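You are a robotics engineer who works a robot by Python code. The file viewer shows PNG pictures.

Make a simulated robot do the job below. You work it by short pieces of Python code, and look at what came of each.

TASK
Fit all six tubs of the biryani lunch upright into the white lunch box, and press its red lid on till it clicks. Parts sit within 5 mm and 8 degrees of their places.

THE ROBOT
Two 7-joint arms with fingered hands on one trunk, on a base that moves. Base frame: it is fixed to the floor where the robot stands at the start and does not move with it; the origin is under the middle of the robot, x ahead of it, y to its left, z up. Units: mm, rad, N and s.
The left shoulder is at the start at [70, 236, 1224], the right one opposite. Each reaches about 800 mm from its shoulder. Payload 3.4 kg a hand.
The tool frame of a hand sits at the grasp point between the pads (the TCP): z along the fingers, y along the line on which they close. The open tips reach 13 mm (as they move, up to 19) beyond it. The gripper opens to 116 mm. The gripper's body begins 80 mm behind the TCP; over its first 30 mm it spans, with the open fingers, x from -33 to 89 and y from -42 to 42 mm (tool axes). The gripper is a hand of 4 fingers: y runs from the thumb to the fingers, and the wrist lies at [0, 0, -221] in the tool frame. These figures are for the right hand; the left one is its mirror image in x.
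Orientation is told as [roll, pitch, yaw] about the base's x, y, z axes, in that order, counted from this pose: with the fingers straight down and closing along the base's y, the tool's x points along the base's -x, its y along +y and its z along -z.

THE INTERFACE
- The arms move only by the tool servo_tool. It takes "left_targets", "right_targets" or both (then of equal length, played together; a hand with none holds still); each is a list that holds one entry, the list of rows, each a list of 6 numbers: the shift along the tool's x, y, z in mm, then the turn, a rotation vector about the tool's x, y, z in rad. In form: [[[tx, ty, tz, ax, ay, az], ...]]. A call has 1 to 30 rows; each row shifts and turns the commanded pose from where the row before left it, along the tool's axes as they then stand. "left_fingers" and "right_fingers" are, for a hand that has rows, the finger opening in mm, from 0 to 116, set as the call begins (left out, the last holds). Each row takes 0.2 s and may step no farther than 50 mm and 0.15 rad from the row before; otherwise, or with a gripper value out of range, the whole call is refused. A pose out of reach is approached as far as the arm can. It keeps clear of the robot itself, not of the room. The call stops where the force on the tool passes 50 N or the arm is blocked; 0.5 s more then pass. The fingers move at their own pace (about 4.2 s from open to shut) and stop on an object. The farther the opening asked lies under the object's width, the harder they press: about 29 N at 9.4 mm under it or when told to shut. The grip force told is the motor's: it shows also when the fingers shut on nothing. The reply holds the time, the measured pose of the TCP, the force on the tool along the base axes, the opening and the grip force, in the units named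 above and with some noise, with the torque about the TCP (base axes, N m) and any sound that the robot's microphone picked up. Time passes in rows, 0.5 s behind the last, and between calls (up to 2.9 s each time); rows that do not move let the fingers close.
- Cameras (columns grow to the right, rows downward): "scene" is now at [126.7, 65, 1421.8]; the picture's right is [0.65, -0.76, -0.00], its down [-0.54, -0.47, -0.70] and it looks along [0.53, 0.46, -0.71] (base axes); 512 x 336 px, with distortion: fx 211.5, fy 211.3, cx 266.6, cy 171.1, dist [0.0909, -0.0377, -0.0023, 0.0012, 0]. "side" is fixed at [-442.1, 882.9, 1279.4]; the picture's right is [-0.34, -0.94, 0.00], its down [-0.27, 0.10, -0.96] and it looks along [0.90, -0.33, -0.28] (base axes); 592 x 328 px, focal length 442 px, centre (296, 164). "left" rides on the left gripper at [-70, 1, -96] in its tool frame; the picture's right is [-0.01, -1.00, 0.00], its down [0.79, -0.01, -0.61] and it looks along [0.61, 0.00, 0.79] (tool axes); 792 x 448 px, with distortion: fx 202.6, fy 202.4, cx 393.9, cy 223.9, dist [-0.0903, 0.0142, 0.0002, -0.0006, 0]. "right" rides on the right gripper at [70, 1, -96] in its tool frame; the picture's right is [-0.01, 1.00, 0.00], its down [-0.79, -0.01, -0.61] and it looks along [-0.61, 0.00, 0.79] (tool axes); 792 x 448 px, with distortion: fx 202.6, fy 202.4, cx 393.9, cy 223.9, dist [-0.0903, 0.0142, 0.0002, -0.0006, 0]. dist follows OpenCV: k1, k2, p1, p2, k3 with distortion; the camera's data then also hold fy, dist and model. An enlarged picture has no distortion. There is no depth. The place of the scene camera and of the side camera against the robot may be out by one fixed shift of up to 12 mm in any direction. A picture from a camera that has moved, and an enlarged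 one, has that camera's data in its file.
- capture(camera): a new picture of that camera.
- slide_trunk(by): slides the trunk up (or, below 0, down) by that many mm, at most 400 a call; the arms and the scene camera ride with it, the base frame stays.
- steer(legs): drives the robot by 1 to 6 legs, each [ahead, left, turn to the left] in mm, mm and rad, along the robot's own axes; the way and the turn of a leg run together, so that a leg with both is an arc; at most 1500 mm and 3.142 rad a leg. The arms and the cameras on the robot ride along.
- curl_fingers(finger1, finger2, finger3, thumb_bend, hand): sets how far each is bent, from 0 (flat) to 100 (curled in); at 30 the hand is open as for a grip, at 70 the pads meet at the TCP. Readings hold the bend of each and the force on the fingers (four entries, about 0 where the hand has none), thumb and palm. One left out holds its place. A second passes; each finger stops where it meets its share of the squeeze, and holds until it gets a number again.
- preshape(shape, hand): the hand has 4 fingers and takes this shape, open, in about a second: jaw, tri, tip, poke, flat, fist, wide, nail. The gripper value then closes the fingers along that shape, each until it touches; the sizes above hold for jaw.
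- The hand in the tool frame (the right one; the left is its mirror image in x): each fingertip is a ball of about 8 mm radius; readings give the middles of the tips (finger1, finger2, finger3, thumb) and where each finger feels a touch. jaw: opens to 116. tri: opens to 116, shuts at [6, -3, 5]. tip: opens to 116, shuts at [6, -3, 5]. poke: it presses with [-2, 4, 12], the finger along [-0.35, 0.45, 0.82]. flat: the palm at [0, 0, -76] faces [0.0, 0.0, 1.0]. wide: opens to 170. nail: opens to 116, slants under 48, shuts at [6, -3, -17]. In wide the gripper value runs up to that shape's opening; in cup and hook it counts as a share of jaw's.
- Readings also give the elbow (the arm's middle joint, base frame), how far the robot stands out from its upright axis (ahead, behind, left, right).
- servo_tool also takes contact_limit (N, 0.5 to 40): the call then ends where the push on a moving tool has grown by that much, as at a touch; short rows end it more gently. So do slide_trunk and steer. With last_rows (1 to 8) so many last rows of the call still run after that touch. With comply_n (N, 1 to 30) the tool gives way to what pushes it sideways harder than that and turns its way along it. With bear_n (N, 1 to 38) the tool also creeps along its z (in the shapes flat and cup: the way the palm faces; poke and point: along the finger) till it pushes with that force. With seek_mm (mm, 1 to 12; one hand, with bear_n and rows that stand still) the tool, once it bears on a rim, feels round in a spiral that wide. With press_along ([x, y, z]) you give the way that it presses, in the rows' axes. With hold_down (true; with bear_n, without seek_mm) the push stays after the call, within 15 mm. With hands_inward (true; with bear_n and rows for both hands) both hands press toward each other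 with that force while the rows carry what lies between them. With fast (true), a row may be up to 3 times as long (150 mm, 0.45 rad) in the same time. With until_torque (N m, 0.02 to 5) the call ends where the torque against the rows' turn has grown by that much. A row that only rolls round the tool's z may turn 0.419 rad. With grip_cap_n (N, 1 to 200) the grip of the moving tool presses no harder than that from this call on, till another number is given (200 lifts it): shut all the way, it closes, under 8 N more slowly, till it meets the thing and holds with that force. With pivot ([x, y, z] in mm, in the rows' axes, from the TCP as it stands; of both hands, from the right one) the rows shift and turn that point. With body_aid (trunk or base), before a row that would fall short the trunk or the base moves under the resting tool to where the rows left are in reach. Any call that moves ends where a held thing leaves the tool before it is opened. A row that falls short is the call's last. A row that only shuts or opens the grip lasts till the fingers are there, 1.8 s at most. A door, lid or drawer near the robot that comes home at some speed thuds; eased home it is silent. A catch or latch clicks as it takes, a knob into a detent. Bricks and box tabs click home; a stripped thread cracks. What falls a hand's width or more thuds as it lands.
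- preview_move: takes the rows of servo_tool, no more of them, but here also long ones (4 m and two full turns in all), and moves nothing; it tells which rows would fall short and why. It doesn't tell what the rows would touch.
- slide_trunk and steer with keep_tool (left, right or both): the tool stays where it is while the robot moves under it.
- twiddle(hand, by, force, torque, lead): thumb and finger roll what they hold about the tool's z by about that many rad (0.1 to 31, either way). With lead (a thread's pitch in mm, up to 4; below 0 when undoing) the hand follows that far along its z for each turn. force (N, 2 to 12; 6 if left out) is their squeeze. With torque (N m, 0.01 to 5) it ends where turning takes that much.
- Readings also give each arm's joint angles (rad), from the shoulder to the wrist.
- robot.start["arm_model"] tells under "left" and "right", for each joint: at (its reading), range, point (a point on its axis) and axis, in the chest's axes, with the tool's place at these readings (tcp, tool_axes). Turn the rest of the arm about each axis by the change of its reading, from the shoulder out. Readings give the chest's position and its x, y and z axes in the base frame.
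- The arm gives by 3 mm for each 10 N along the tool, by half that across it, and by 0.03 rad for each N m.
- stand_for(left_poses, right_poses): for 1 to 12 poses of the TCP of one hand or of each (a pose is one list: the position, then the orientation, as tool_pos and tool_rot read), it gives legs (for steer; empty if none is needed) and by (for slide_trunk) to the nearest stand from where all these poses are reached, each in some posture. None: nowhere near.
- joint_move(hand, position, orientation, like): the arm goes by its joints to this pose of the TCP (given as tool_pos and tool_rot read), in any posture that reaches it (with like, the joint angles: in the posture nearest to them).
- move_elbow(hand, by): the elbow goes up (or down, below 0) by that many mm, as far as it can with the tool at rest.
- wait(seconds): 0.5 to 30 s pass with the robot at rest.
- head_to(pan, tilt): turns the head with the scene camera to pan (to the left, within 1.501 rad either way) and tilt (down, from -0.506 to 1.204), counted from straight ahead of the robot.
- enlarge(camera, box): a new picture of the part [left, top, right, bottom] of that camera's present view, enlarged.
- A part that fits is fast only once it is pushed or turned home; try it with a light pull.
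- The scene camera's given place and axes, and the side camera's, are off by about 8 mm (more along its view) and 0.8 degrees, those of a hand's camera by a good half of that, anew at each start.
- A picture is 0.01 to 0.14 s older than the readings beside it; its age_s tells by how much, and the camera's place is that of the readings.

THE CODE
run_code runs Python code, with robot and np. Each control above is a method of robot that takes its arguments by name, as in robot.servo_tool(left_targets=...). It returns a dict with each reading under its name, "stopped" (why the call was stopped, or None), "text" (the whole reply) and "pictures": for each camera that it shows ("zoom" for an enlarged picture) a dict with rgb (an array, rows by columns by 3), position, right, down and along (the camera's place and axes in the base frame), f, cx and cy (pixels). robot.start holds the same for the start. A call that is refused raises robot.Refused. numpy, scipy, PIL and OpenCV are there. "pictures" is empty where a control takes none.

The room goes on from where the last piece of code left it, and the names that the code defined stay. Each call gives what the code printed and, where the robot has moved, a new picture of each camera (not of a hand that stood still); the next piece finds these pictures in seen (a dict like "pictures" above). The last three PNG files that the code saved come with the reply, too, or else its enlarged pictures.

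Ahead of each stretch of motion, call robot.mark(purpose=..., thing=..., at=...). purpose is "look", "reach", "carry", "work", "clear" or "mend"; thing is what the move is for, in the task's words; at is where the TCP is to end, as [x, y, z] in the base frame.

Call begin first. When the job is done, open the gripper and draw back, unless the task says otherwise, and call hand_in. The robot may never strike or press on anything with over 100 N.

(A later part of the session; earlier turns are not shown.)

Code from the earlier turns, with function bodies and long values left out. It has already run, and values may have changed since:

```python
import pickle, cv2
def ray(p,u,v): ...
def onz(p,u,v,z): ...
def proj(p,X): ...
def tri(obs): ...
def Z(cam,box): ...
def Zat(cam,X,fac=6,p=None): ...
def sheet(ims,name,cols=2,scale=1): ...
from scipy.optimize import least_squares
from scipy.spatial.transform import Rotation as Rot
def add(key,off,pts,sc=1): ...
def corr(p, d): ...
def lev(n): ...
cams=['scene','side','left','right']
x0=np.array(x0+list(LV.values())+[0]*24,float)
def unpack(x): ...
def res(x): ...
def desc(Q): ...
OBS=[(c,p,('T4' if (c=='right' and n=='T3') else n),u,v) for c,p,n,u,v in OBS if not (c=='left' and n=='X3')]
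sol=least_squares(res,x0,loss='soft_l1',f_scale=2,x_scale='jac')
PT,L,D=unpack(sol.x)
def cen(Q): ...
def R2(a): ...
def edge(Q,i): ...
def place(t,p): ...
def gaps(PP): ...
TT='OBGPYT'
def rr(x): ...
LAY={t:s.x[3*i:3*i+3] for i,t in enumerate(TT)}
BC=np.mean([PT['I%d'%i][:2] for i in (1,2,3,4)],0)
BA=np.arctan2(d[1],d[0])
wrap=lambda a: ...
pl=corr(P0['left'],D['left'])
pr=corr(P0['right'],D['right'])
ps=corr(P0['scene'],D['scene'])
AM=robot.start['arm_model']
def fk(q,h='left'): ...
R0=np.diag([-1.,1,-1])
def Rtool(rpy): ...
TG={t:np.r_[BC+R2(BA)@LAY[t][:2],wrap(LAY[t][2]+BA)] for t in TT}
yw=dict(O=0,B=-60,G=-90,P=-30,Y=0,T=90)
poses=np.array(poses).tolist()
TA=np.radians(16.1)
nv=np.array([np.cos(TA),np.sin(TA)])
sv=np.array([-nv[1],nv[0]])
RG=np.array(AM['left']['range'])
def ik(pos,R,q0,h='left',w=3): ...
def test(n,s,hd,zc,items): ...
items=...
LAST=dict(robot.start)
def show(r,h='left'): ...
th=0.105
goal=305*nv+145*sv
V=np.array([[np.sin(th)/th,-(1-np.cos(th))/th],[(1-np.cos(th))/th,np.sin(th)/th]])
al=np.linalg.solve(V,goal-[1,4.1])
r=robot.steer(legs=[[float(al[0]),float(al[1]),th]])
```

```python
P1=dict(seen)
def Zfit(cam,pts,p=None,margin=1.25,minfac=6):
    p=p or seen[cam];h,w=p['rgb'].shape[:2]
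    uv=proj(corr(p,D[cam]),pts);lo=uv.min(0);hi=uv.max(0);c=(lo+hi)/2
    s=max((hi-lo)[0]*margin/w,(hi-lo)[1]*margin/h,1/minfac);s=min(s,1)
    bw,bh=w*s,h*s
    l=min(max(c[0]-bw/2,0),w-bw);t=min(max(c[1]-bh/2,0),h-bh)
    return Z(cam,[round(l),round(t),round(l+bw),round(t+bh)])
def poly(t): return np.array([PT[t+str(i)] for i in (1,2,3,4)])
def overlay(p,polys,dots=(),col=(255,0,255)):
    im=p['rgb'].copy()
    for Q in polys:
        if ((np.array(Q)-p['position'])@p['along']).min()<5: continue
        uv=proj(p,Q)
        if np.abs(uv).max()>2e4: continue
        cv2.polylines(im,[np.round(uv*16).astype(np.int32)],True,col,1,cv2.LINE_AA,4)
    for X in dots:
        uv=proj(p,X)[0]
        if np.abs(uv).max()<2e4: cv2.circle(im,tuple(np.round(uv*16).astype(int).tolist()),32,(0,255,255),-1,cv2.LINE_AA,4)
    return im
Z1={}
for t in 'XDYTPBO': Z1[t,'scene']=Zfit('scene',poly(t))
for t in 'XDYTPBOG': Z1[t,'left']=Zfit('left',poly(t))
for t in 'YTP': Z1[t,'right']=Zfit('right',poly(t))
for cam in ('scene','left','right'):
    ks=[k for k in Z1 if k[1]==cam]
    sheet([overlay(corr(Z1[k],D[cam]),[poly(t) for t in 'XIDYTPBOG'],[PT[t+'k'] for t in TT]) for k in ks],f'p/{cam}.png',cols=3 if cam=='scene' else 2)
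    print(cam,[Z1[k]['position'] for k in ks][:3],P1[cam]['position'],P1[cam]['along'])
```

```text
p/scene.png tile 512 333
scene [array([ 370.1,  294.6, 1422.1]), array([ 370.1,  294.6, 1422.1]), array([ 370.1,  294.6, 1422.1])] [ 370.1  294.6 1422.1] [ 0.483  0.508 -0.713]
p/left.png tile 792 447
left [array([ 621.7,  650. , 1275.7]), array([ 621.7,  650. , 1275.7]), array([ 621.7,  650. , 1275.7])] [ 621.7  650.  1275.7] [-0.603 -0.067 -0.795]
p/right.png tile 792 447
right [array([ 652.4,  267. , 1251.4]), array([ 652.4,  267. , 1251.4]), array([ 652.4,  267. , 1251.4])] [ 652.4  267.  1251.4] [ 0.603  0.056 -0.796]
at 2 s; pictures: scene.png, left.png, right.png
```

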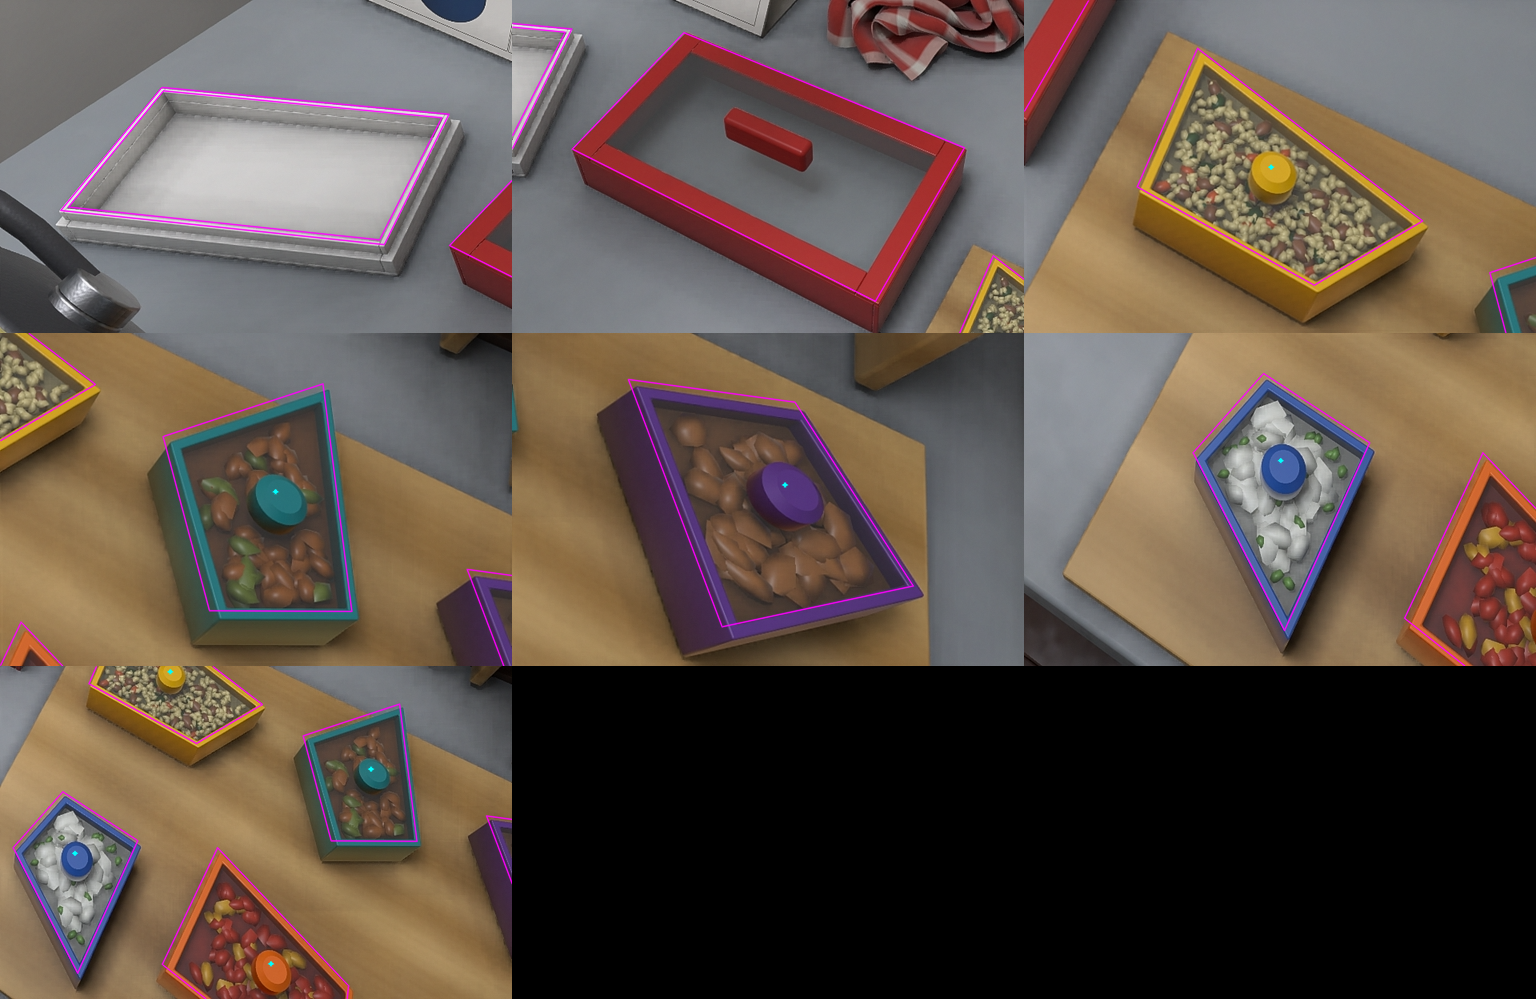

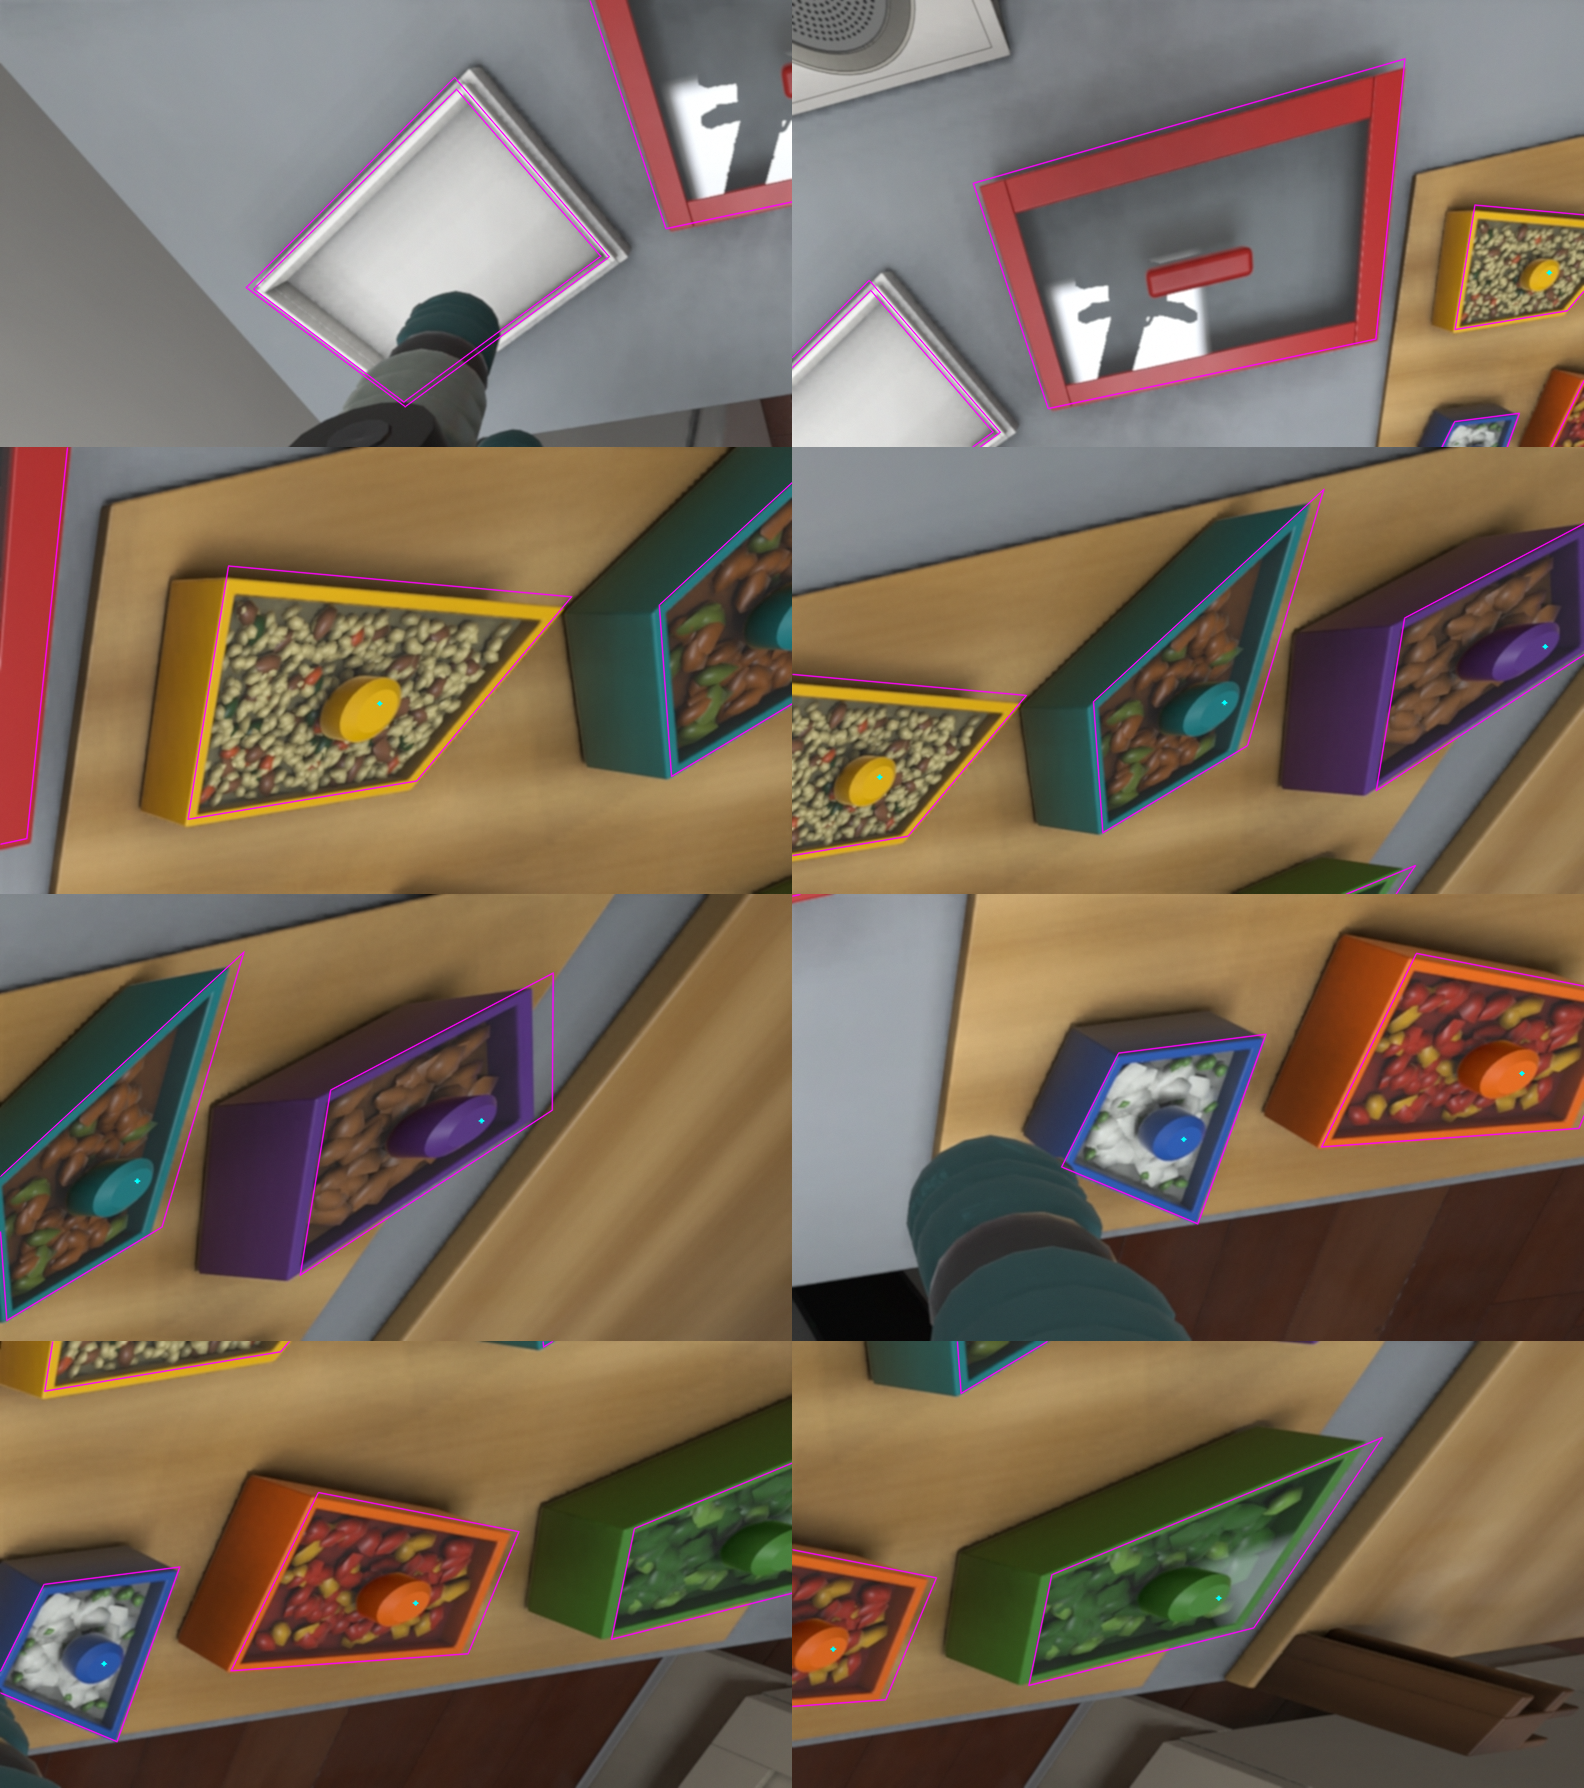

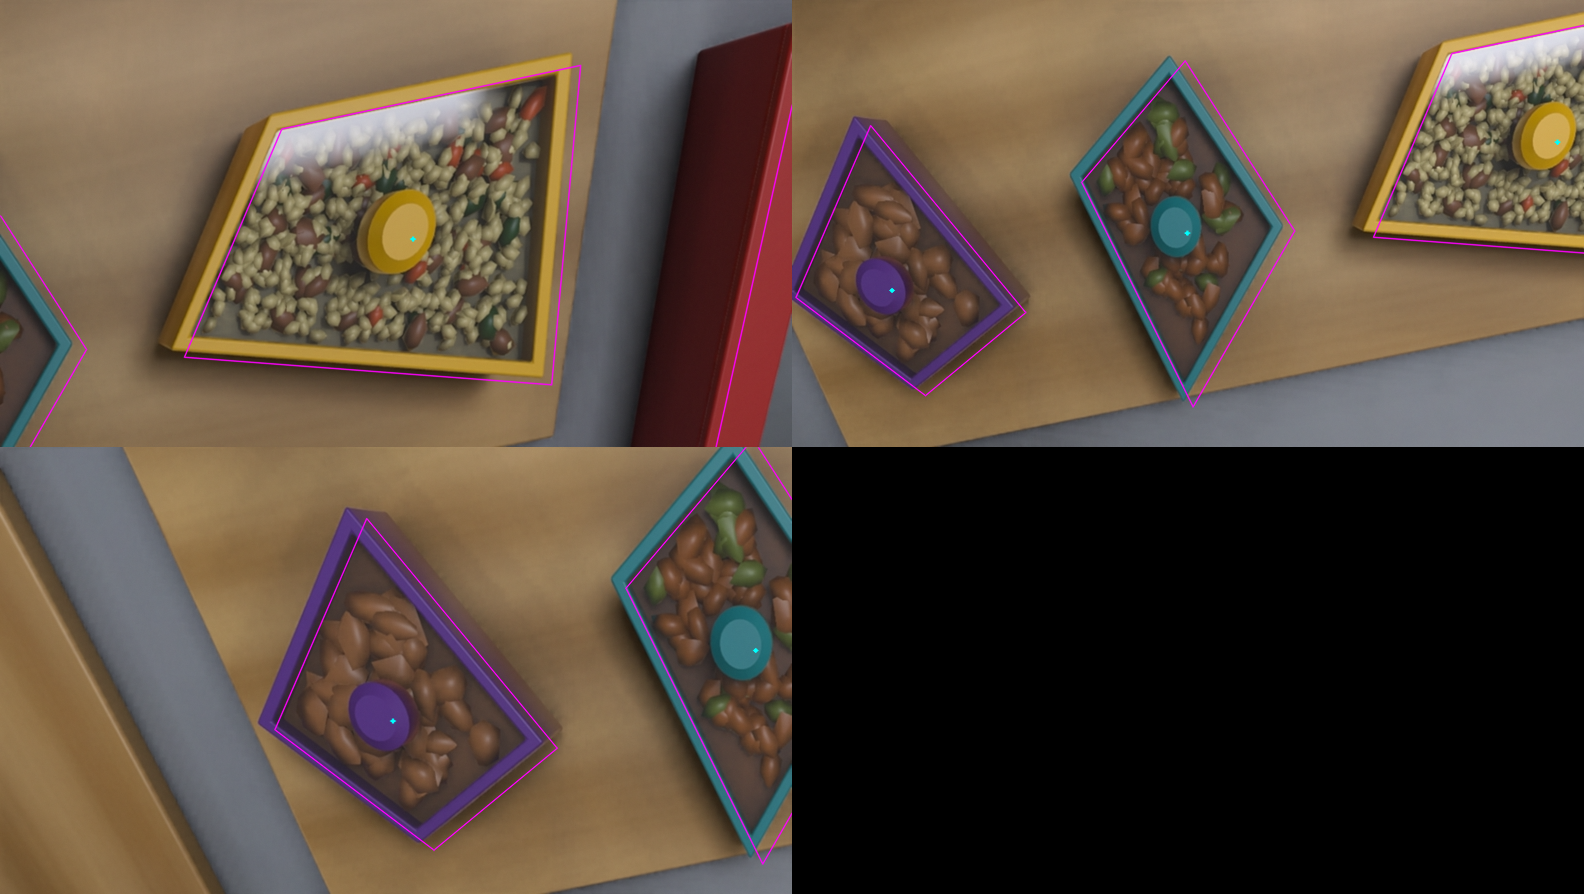

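```python
OB2=[(c,0,p,n,u,v) for c,p,n,u,v in OBS]
def add1(key,off,pts):
    for n,(u,v) in pts.items(): OB2.append((key[1],1,Z1[key],n,u-off[0],v-off[1]))
add1(('X','scene'),(0,0),dict(X1=(162,88),X2=(59,212),X3=(386,247),X4=(451,116)))
add1(('D','scene'),(512,0),dict(D1=(685,34),D2=(573,152),D3=(879,305),D4=(966,151)))
add1(('Y','scene'),(1024,0),dict(Y1=(1201,52),Y2=(1139,193),Y3=(1317,292),Y4=(1427,225),Yk=(1274,172)))
add1(('T','scene'),(0,333),dict(T1=(329,390),T2=(166,444),T3=(213,619),T4=(358,619),Tk=(281,499)))
add1(('P','scene'),(512,333),dict(P1=(635,387),P2=(732,638),P3=(924,596),P4=(806,411),Pk=(793,494)))
add1(('B','scene'),(1024,333),dict(B1=(1266,380),B2=(1195,461),B3=(1289,641),B4=(1375,451),Bk=(1284,468)))
add1(('Y','right'),(0,0),dict(Y2=(571,54),Y3=(271,116),Y4=(173,349),Y1=(542,376),Yk=(405,230)))
add1(('T','right'),(792,0),dict(T3=(1170,56),T4=(1070,175),T1=(1184,400),T2=(1283,227),Tk=(1176,227)))
add1(('P','right'),(0,447),dict(P2=(348,508),P3=(258,722),P4=(419,842),P1=(542,741),Pk=(378,715)))
add1(('D','left'),(792,0),dict(D1=(979,185),D4=(1402,69),D3=(1376,341),D2=(1051,409)))
add1(('Y','left'),(0,447),dict(Y1=(227,578),Y4=(565,607),Y3=(412,788),Y2=(187,826),Yk=(373,710)))
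add1(('T','left'),(792,447),dict(T2=(1092,708),T3=(1101,834),T4=(1236,753),T1=(1310,504)))
add1(('P','left'),(0,894),dict(P1=(319,1100),P2=(293,1279),P3=(535,1120),P4=(531,989)))
add1(('B','left'),(792,894),dict(B1=(1117,1055),B4=(1262,1038),B3=(1197,1224),B2=(1062,1167),Bk=(1181,1141)))
add1(('O','left'),(0,1341),dict(O1=(315,1497),O2=(230,1673),O3=(462,1657),O4=(511,1536)))
add1(('G','left'),(792,1341),dict(G1=(1043,1578),G2=(1021,1686),G3=(1243,1632),G4=(1366,1444)))
def corr(p,d):
    M=np.stack([p['right'],p['down'],p['along']],1)
    q=dict(p);q['position']=p['position']+M@d[:3]
    q['right'],q['down'],q['along']=(M@Rot.from_rotvec(d[3:6]).as_matrix()).T
    if len(d)>6:
        q['f']=p['f']*(1+d[6]);q['fy']=p.get('fy',p['f'])*(1+d[6])
    return q
views=sorted({(o[0],o[1]) for o in OB2});n0=len(x0)
def res2(x,fs):
    PT,L,D=unpack(x);r=[];F=dict(zip(cams,x[n0:n0+4]));VV={v:x[n0+4+6*i:][:6] for i,v in enumerate(views)};C={}
    for c,vi,p,n,u,v in OB2:
        if id(p) not in C: C[id(p)]=corr(p,np.r_[D[c]+VV[c,vi],F[c]])
        r+=list((proj(C[id(p)],PT[n])[0]-[u,v])/1.2)
    for c in cams:
        s=1 if c in('scene','side') else .55
        r+=list(D[c][:3]/(6*s))+list(D[c][3:]/(0.008*s))+[F[c]/fs]
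    for v in views: r+=list(VV[v][:3]/.5)+list(VV[v][3:]/.001)
    return np.array(r)
for fs in (1e-5,.01):
    s2=least_squares(res2,np.r_[sol.x,np.zeros(4+6*len(views))],args=(fs,),loss='soft_l1',f_scale=2,x_scale='jac',max_nfev=25)
    PT2,L2,D2=unpack(s2.x);r=res2(s2.x,fs)[:2*len(OB2)]*1.2
    print(s2.cost,'rms',np.sqrt((r**2).mean()),{k:round(float(v),1) for k,v in L2.items()},D2,s2.x[n0:n0+4],views,s2.x[n0+4:].reshape(-1,6),sep='\n')
    for t in 'YTPBOGXID':
        Q=[PT2[t+str(i)] for i in (1,2,3,4)]
        print(t,desc(Q),PT2.get(t+'k',np.mean(Q,0)))
    if fs<1e-3: s2a=s2
```

```text
136.533219128246
rms
0.983851092236636
{'knob': 920.8, 'top': 906.5, 'board': 869.4, 'rim': 892.4, 'lidtop': 906.3, 'table': 863.6}
{'scene': array([ 8.118,  5.282,  9.048, -0.007, -0.001,  0.003]), 'side': array([ 1.446,  4.397,  9.927,  0.003,  0.002, -0.004]), 'left': array([-0.433, -0.454, -5.493, -0.   ,  0.001,  0.011]), 'right': array([ 1.746, -3.718, -5.393, -0.004,  0.   , -0.005])}
[ 0.  0.  0. -0.]
[('left', 0), ('left', 1), ('right', 0), ('right', 1), ('scene', 0), ('scene', 1), ('side', 0)]
[[-0.032 -0.27   0.658 -0.    -0.     0.   ]
 [ 0.022  0.258 -0.848  0.     0.     0.   ]
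 [-0.241  0.08  -0.188 -0.    -0.    -0.   ]
 [ 0.284 -0.156  0.089  0.     0.     0.   ]
 [ 0.098 -0.047  0.073  0.     0.    -0.   ]
 [-0.051  0.08  -0.023 -0.    -0.     0.   ]
 [ 0.01   0.029  0.053  0.     0.    -0.   ]]
Y (array([ 72.7,  77. ,  55.6, 113.7]), array([ 72.9,  94.6, 120.5,  72. ]), 5794) [628.36  376.505 920.798]
T (array([72.3, 61.8, 49.6, 85.4]), array([ 59.6, 107.2,  90. , 103.2]), 4197) [666.252 252.545 920.798]
P (array([73.6, 68.3, 55.3, 55.8]), array([ 84. ,  78.6,  89.6, 107.9]), 3929) [694.945 143.595 920.798]
B (array([44.4, 69.4, 76.4, 50.9]), array([101.8, 106.4,  60.9,  90.9]), 3423) [500.333 346.864 920.798]
O (array([70.5, 94.7, 50.8, 86.5]), array([ 76. ,  90. ,  77.7, 116.2]), 5312) [535.527 240.949 920.798]
G (array([50.7, 74.8, 69.1, 92.3]), array([ 89.8, 102.3,  93.8,  74.1]), 4920) [567.835 111.613 920.798]
X (array([132.7, 245.7, 132.4, 246.1]), array([89.7, 90.2, 89.9, 90.1]), 32590) [446.433 891.622 892.44 ]
I (array([125.2, 236.9, 123.9, 238. ]), array([89.3, 90.3, 90.2, 90.2]), 29578) [445.768 891.947 892.44 ]
D (array([141.8, 255. , 142.1, 255.6]), array([89.9, 90.2, 90.1, 89.9]), 36241) [606.863 609.803 906.344]
132.34595703507352
rms
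0.9714800790906577
{'knob': 920.8, 'top': 906.6, 'board': 869.5, 'rim': 892.3, 'lidtop': 906.4, 'table': 863.7}
{'scene': array([ 9.099,  5.225,  8.483, -0.007, -0.002,  0.004]), 'side': array([-0.53 ,  4.078,  0.172,  0.002,  0.004, -0.004]), 'left': array([ 0.083, -0.998, -5.957, -0.001,  0.   ,  0.011]), 'right': array([ 1.673, -3.371, -3.684, -0.003, -0.   , -0.005])}
[ 0.001  0.01   0.    -0.004]
[('left', 0), ('left', 1), ('right', 0), ('right', 1), ('scene', 0), ('scene', 1), ('side', 0)]
[[-0.058 -0.256  0.51  -0.001 -0.001  0.   ]
 [ 0.06   0.231 -0.669  0.001  0.001  0.   ]
 [-0.184  0.165 -0.094 -0.    -0.    -0.   ]
 [ 0.224 -0.238  0.02   0.     0.     0.   ]
 [ 0.1   -0.078  0.029  0.     0.    -0.   ]
 [-0.049  0.112  0.02  -0.    -0.     0.001]
 [-0.004  0.027  0.001  0.     0.    -0.   ]]
Y (array([ 72.6,  76.9,  55.5, 113.6]), array([ 72.9,  94.6, 120.5,  72. ]), 5781) [628.417 376.242 920.828]
T (array([72.2, 61.8, 49.5, 85.4]), array([ 59.6, 107.2,  90. , 103.2]), 4187) [666.215 252.365 920.828]
P (array([73.5, 68.1, 55.3, 55.8]), array([ 83.9,  78.6,  89.5, 108. ]), 3920) [694.834 143.503 920.828]
B (array([44.4, 69.4, 76.3, 50.9]), array([101.8, 106.5,  60.8,  90.9]), 3417) [500.513 346.601 920.828]
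O (array([70.4, 94.7, 50.8, 86.4]), array([ 76. ,  90.1,  77.7, 116.3]), 5303) [535.642 240.763 920.828]
G (array([50.7, 74.8, 69. , 92.2]), array([ 89.8, 102.3,  93.8,  74.1]), 4911) [567.873 111.508 920.828]
X (array([132.8, 246.5, 132.2, 246.8]), array([89.7, 90.2, 89.9, 90.2]), 32684) [446.79  891.993 892.284]
I (array([125.3, 237.7, 123.7, 238.7]), array([89.3, 90.3, 90.2, 90.2]), 29656) [446.143 892.328 892.284]
D (array([141.5, 254.9, 141.9, 255.3]), array([89.9, 90.2, 90. , 89.9]), 36155) [606.997 609.446 906.427]
at 2 s; pictures: none, as the robot has not moved
```

```python
PT,L,D=unpack(s2a.x)
from scipy.interpolate import PchipInterpolator
CMD={'left':[np.array([555.2,644.2,1180.6]),Rtool([0,0,.101])],'right':[np.array([721.2,273.6,1156.5]),Rtool([0,0,.101])]}
def rpy_of(R): return Rot.from_matrix(R@R0.T).as_euler('xyz')
def rows_to(h,poses):
    p,R=CMD[h];rows=[]
    for q in poses:
        Rn=Rtool(q[3:]);rows.append([float(x) for x in np.r_[R.T@(q[:3]-p),Rot.from_matrix(R.T@Rn).as_rotvec()]]);p,R=np.array(q[:3]),Rn
    return rows
def cur(h='left'): return np.r_[CMD[h][0],rpy_of(CMD[h][1])]
def path(W,n=None,vmax=44,wmax=.135,ramp=3):
    # W: waypoints [x,y,z,r,p,yaw] incl. start; smooth, eased at both ends
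    W=np.array(W,float);dl=lambda A:np.maximum(np.linalg.norm(np.diff(A[:,:3],axis=0),axis=1)/vmax,np.linalg.norm(np.diff(A[:,3:],axis=0),axis=1)/wmax)+1e-9
    s=np.r_[0,np.cumsum(dl(W))];F=PchipInterpolator(s,W)(np.linspace(0,s[-1],600));S=np.r_[0,np.cumsum(dl(F))]
    prof=lambda n:np.minimum(1,np.minimum(np.arange(1,n+1),np.arange(n,0,-1))/(ramp+.5))
    if n is None:
        n=1
        while prof(n).sum()<S[-1]: n+=1
    c=np.cumsum(prof(n));c=c/c[-1]*S[-1]
    return np.stack([np.interp(c,S,F[:,k]) for k in range(6)],1)
def go(poses,h='left',fingers=None,quiet=False,**kw):
    poses=np.array(poses,float)
    for i in range(0,len(poses),30):
        a={h+'_targets':[rows_to(h,poses[i:i+30])]}
        if fingers is not None: a[h+'_fingers']=fingers
        r=robot.servo_tool(**a,**kw)
        CMD[h]=[poses[i:i+30][-1][:3].copy(),Rtool(poses[i:i+30][-1][3:])]
        if r['stopped']: break
    LAST.update({k:v for k,v in r.items() if k!='pictures'})
    if not quiet or r['stopped']:
        show(r,h);print('  cmd',cur(h))
    return r
pL=path([cur(),[585,450,1090,0,0,.2],[540,243,985,0,0,.3]],n=18)
pR=path([cur('right'),[690,30,1150,0,0,-.1],[590,-190,1140,0,0,-.3]],n=15)
pR=np.vstack([pR,pR[-1:],pR[-1:],pR[-1:]])
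print(robot.preview_move(left_targets=[rows_to('left',pL)],right_targets=[rows_to('right',pR)]))
```

```text
{'stopped': None, 'text': 'left hand would fall short: row 14, 15, 16, 17, 18 (row 14: joint 1, 2 at its end (1 is at the shoulder); short by 7.0 mm and 0.0 rad; another posture of the arm reaches the last pose; with body_aid the robot looks for a place from which the rows are in reach)\nleft fingertips at the last pose, as now bent (base frame): [[539.0, 312.0, 980.0], [503.0, 301.0, 980.0], [542.0, 174.0, 980.0], [578.0, 186.0, 980.0]]\nright fingertips at the last pose, as now bent (base frame): [[593.0, -121.0, 1134.0], [629.0, -132.0, 1134.0], [590.0, -258.0, 1134.0], [554.0, -247.0, 1135.0]]', 'left hand would fall short': 'row 14, 15, 16, 17, 18 (row 14: joint 1, 2 at its end (1 is at the shoulder); short by 7.0 mm and 0.0 rad; another posture of the arm reaches the last pose; with body_aid the robot looks for a place from which the rows are in reach)', 'left fingertips at the last pose, as now bent (base frame)': [[539.0, 312.0, 980.0], [503.0, 301.0, 980.0], [542.0, 174.0, 980.0], [578.0, 186.0, 980.0]], 'right fingertips at the last pose, as now bent (base frame)': [[593.0, -121.0, 1134.0], [629.0, -132.0, 1134.0], [590.0, -258.0, 1134.0], [554.0, -247.0, 1135.0]], 'pictures': {}}
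at 2 s; pictures: scene, side
```

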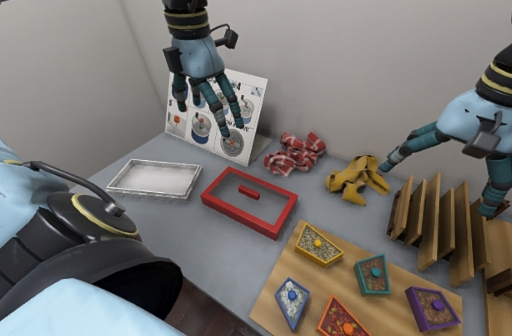

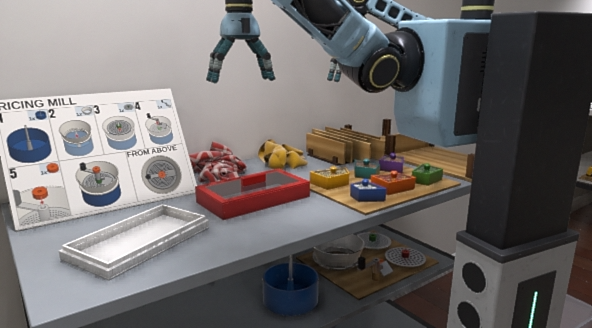

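```python
def pv(poses,h='left'):
    poses=np.array(poses)
    if len(poses)>30: poses=poses[np.round(np.linspace(0,len(poses)-1,30)).astype(int)]
    t=robot.preview_move(**{h+'_targets':[rows_to(h,poses)]})['text'];return t.split('\n')[0][:260]
for via in ([[575,600,1060,0,0,.12],[590,440,1000,0,0,.2]],[[570,630,1030,0,0,.12],[590,440,990,0,0,.2]],[[620,600,1050,0,0,.12],[630,420,1000,0,0,.2]],[[600,640,1000,0,0,.12],[630,440,985,0,0,.2]]):
    p=path([cur()]+via+[[540,243,985,0,0,.3]]);print(len(p),pv(p))
CH=np.array(LAST['chest position']);CR=np.array(LAST['chest axes']).T
def ikb(pose,q0): return ik(CR.T@(np.array(pose[:3])-CH),CR.T@Rtool(pose[3:]),np.array(q0,float))
qg,e=ikb([540,243,1000,0,0,.3],[1.5,.3,-1.6,1.8,-1.6,1.5,0]);print(qg,e)
qn=np.array(LAST['left_joint angles'])
for a in np.linspace(0,1,9):
    p,R,pts=fk(qn+(qg-qn)*a);print(np.round(CH+CR@p),np.round(rpy_of(CR@R),2),np.round(CH+CR@pts[3]))
```

```text
15 left hand would fall short: row 12, 13, 14, 15 (row 12: joint 1, 2 at its end (1 is at the shoulder); short by 21.0 mm and 0.017 rad; another posture of the arm reaches the last pose; with body_aid the robot looks for a place from which the rows are in reach)
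16 every row is in reach
16 left hand would fall short: row 12, 13, 14, 15, 16 (row 12: joint 1, 2 at its end (1 is at the shoulder); short by 5.0 mm and 0.0 rad; another posture of the arm reaches the last pose; with body_aid the robot looks for a place from which the rows are in reach)
17 every row is in reach
[ 1.631  0.325 -1.627  2.152 -1.542  1.507  0.453] 0.007820968256798228
[ 553.  643. 1182.] [ 0.  -0.   0.1] [ 250.  679. 1384.]
[ 558.  637. 1137.] [-0.17  0.02  0.3 ] [ 250.  712. 1324.]
[ 575.  600. 1095.] [-0.31  0.1   0.4 ] [ 271.  731. 1265.]
[ 595.  540. 1065.] [-0.39  0.2   0.44] [ 313.  734. 1216.]
[ 608.  465. 1048.] [-0.4   0.28  0.42] [ 368.  722. 1183.]
[ 607.  387. 1041.] [-0.36  0.3   0.39] [ 428.  696. 1171.]
[ 590.  318. 1034.] [-0.26  0.27  0.35] [ 485.  656. 1179.]
[ 564.  268. 1022.] [-0.13  0.17  0.33] [ 530.  605. 1204.]
[ 540.  243. 1000.] [0.  0.  0.3] [ 558.  547. 1240.]
at 2 s; pictures: scene, side
```

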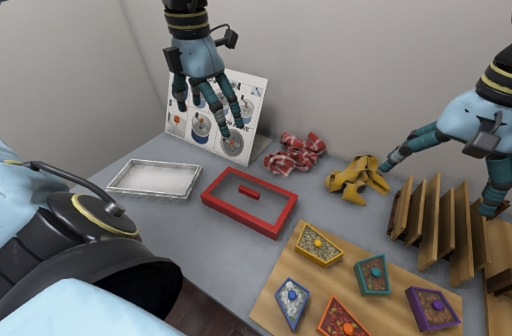

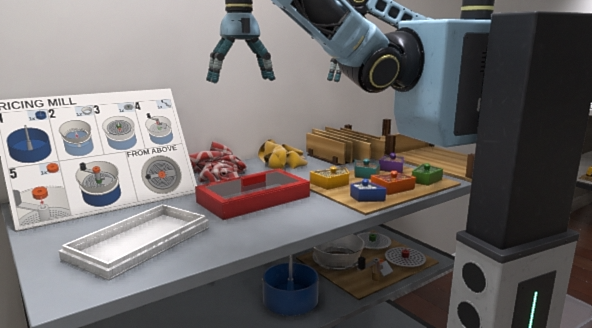

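```python
pL=path([cur(),[590,640,1010,0,0,.12],[615,440,985,0,0,.2],[541,246,975,0,0,.3]],n=19)
pR=path([cur('right'),[690,30,1150,0,0,-.1],[590,-190,1140,0,0,-.3]],n=15)
pR=np.vstack([pR]+[pR[-1:]]*4)
t=robot.preview_move(left_targets=[rows_to('left',pL)],right_targets=[rows_to('right',pR)])['text'];print(t)
if 'every row' in t:
    robot.mark(purpose='reach',thing='orange tub',at=[541,246,920])
    r=robot.preshape(shape='tri',hand='left');show(r);print(r['left_bend'])
    r=robot.servo_tool(left_targets=[rows_to('left',pL)],right_targets=[rows_to('right',pR)],left_fingers=40)
    CMD['left']=[pL[-1,:3].copy(),Rtool(pL[-1,3:])];CMD['right']=[pR[-1,:3].copy(),Rtool(pR[-1,3:])]
    print(r['text']);LAST.update({k:v for k,v in r.items() if k!='pictures'})
```

```text
every row is in reach
left fingertips at the last pose, as now bent (base frame): [[540.0, 315.0, 970.0], [504.0, 304.0, 970.0], [543.0, 178.0, 970.0], [579.0, 189.0, 970.0]]
right fingertips at the last pose, as now bent (base frame): [[593.0, -121.0, 1134.0], [629.0, -132.0, 1134.0], [590.0, -258.0, 1134.0], [554.0, -247.0, 1135.0]]
stopped None t 3.2
  tool_pos [557.4, 646.2, 1178.5]
  tool_rot [-0.001, 0.002, 0.102]
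  wrist_force [0.7, -0.4, 0.1]
  wrist_torque [0.0, -0.02, -0.01]
  gripper_width 115.8
  grasp_force 0.0
  finger forces [0.1, 0.0, 0.0, 0.0, 0.1, 0.0]
  fingertips [[-18.5, 66.7, 4.4], [19.1, 66.2, 5.3], [18.6, -66.0, 4.7], [-19.0, -65.8, 4.4]]
  joint angles [0.326, 2.196, -0.084, 1.997, -0.913, 1.574, -1.276]
  elbow [255.0, 680.3, 1384.6]
[30.0, 30.0, 30.0, 30.0]
t: 8.8
left_tool_pos: [540.8, 246.0, 972.7]
left_tool_rot: [0.002, 0.003, 0.299]
left_wrist_force: [-0.3, 0.1, 0.3]
left_wrist_torque: [-0.03, -0.01, -0.01]
left_gripper_width: 39.6
left_grasp_force: 0.1
left_shape: tri
left_bend: [56.0, 56.0, 57.0, 56.0]
left_finger forces: [0.0, 0.1, 0.1, 0.0, 0.0, 0.0]
left_fingertips: [[-18.8, 27.7, 5.2], [19.1, 28.7, 5.3], [19.5, -28.5, 4.3], [-19.0, -28.1, 6.1]]
left_joint angles: [1.309, 0.337, -1.475, 2.164, -1.772, 1.712, 0.429]
left_elbow: [549.2, 547.8, 1158.3]
right_tool_pos: [593.7, -190.6, 1138.8]
right_tool_rot: [-0.002, 0.004, -0.296]
right_wrist_force: [-0.4, 0.0, 0.1]
right_wrist_torque: [0.0, 0.0, 0.01]
right_gripper_width: 115.9
right_grasp_force: 0.0
right_shape: jaw
right_bend: [30.0, 30.0, 30.0, 30.0]
right_finger forces: [0.1, 0.0, 0.0, 0.1, 0.0, 0.0]
right_fingertips: [[19.0, 66.5, 5.1], [-18.9, 66.0, 5.3], [-18.4, -66.4, 4.9], [18.4, -66.5, 5.9]]
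right_joint angles: [1.747, 1.808, -1.248, 2.119, 1.806, -2.014, -0.815]
right_elbow: [337.5, -283.6, 1227.3]
left joints allow a turn about the tool's z of: [3.316, -2.618]
right joints allow a turn about the tool's z of: [3.84, -2.094]
trunk travel left (down, up): [-731.0, 209.0]
robot x, y, heading: [253.2, 220.3, 0.097]
stands out: [395.0, 263.0, 357.0, 571.0]
chest position: [255.1, 219.3, 1224.5]
chest axes: [[0.9949, 0.1008, -0.0017], [-0.1008, 0.9949, 0.0015], [0.0019, -0.0013, 1.0]]
head pan, tilt: [0.709, 0.792]
at 9 s; pictures: scene, right, left, side
```

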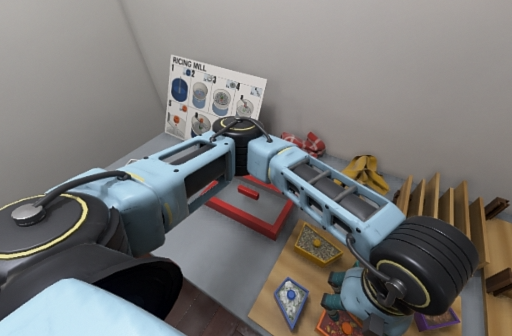

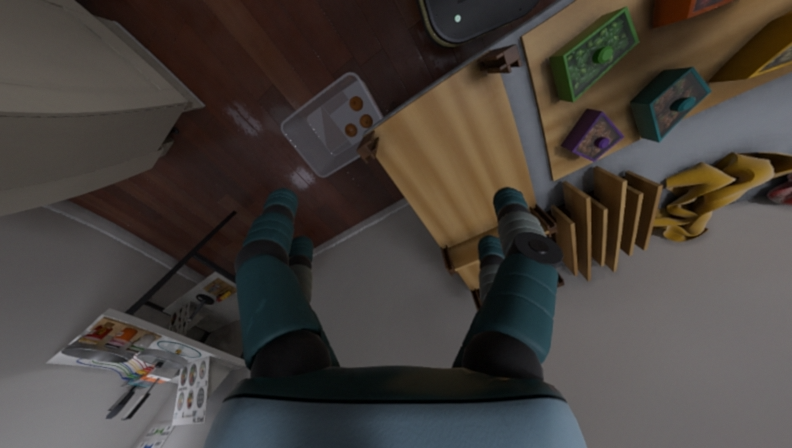

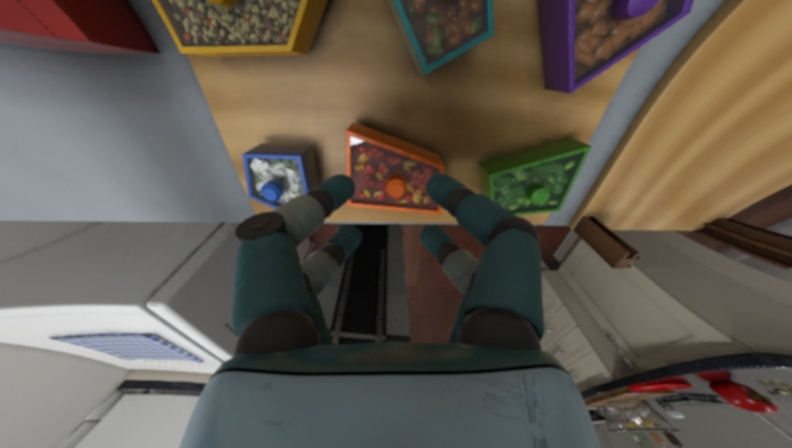

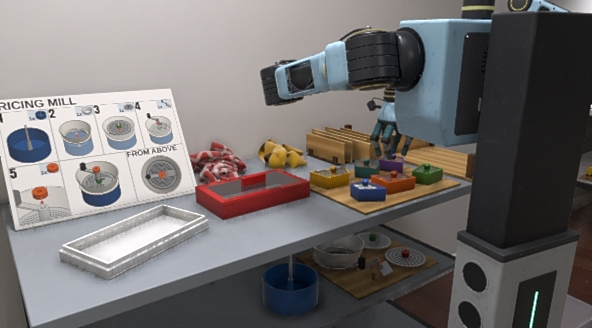

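```python
Z2={}
for t in 'OBG': Z2[t,'left']=Zfit('left',poly(t),margin=1.4)
Z2['top','left']=Z('left',[140,0,700,316])
Z2['tips','side']=Zfit('side',np.array([[540,200,990],[540,290,900]]))
for k in Z2: print(k,Z2[k]['position'],Z2[k]['along'])
print(seen['left']['position'])
sheet([overlay(corr(Z2[k],D[k[1]]),[poly(t) for t in 'YTPBOG'],[PT[t+'k'] for t in TT]+[np.array(LAST['left_tool_pos'])+Rtool(LAST['left_tool_rot'])@f for f in LAST['left_fingertips']]) for k in Z2],'p/left.png',cols=2)
r=robot.capture(camera='left');print(r['text'],r.keys())
```

```text
('O', 'left') [ 607.7  266.1 1068.8] [-0.582 -0.185 -0.792]
('B', 'left') [ 607.7  266.1 1068.8] [-0.582 -0.185 -0.792]
('G', 'left') [ 607.7  266.1 1068.8] [-0.582 -0.185 -0.792]
('top', 'left') [ 607.7  266.1 1068.8] [-0.582 -0.185 -0.792]
('tips', 'side') [-442.1  882.9 1279.4] [ 0.9   -0.33  -0.283]
[ 607.7  266.1 1068.8]
p/left.png tile 792 447
taken dict_keys(['stopped', 'text', 'taken', 'pictures'])
at 9 s; pictures: left.png
```

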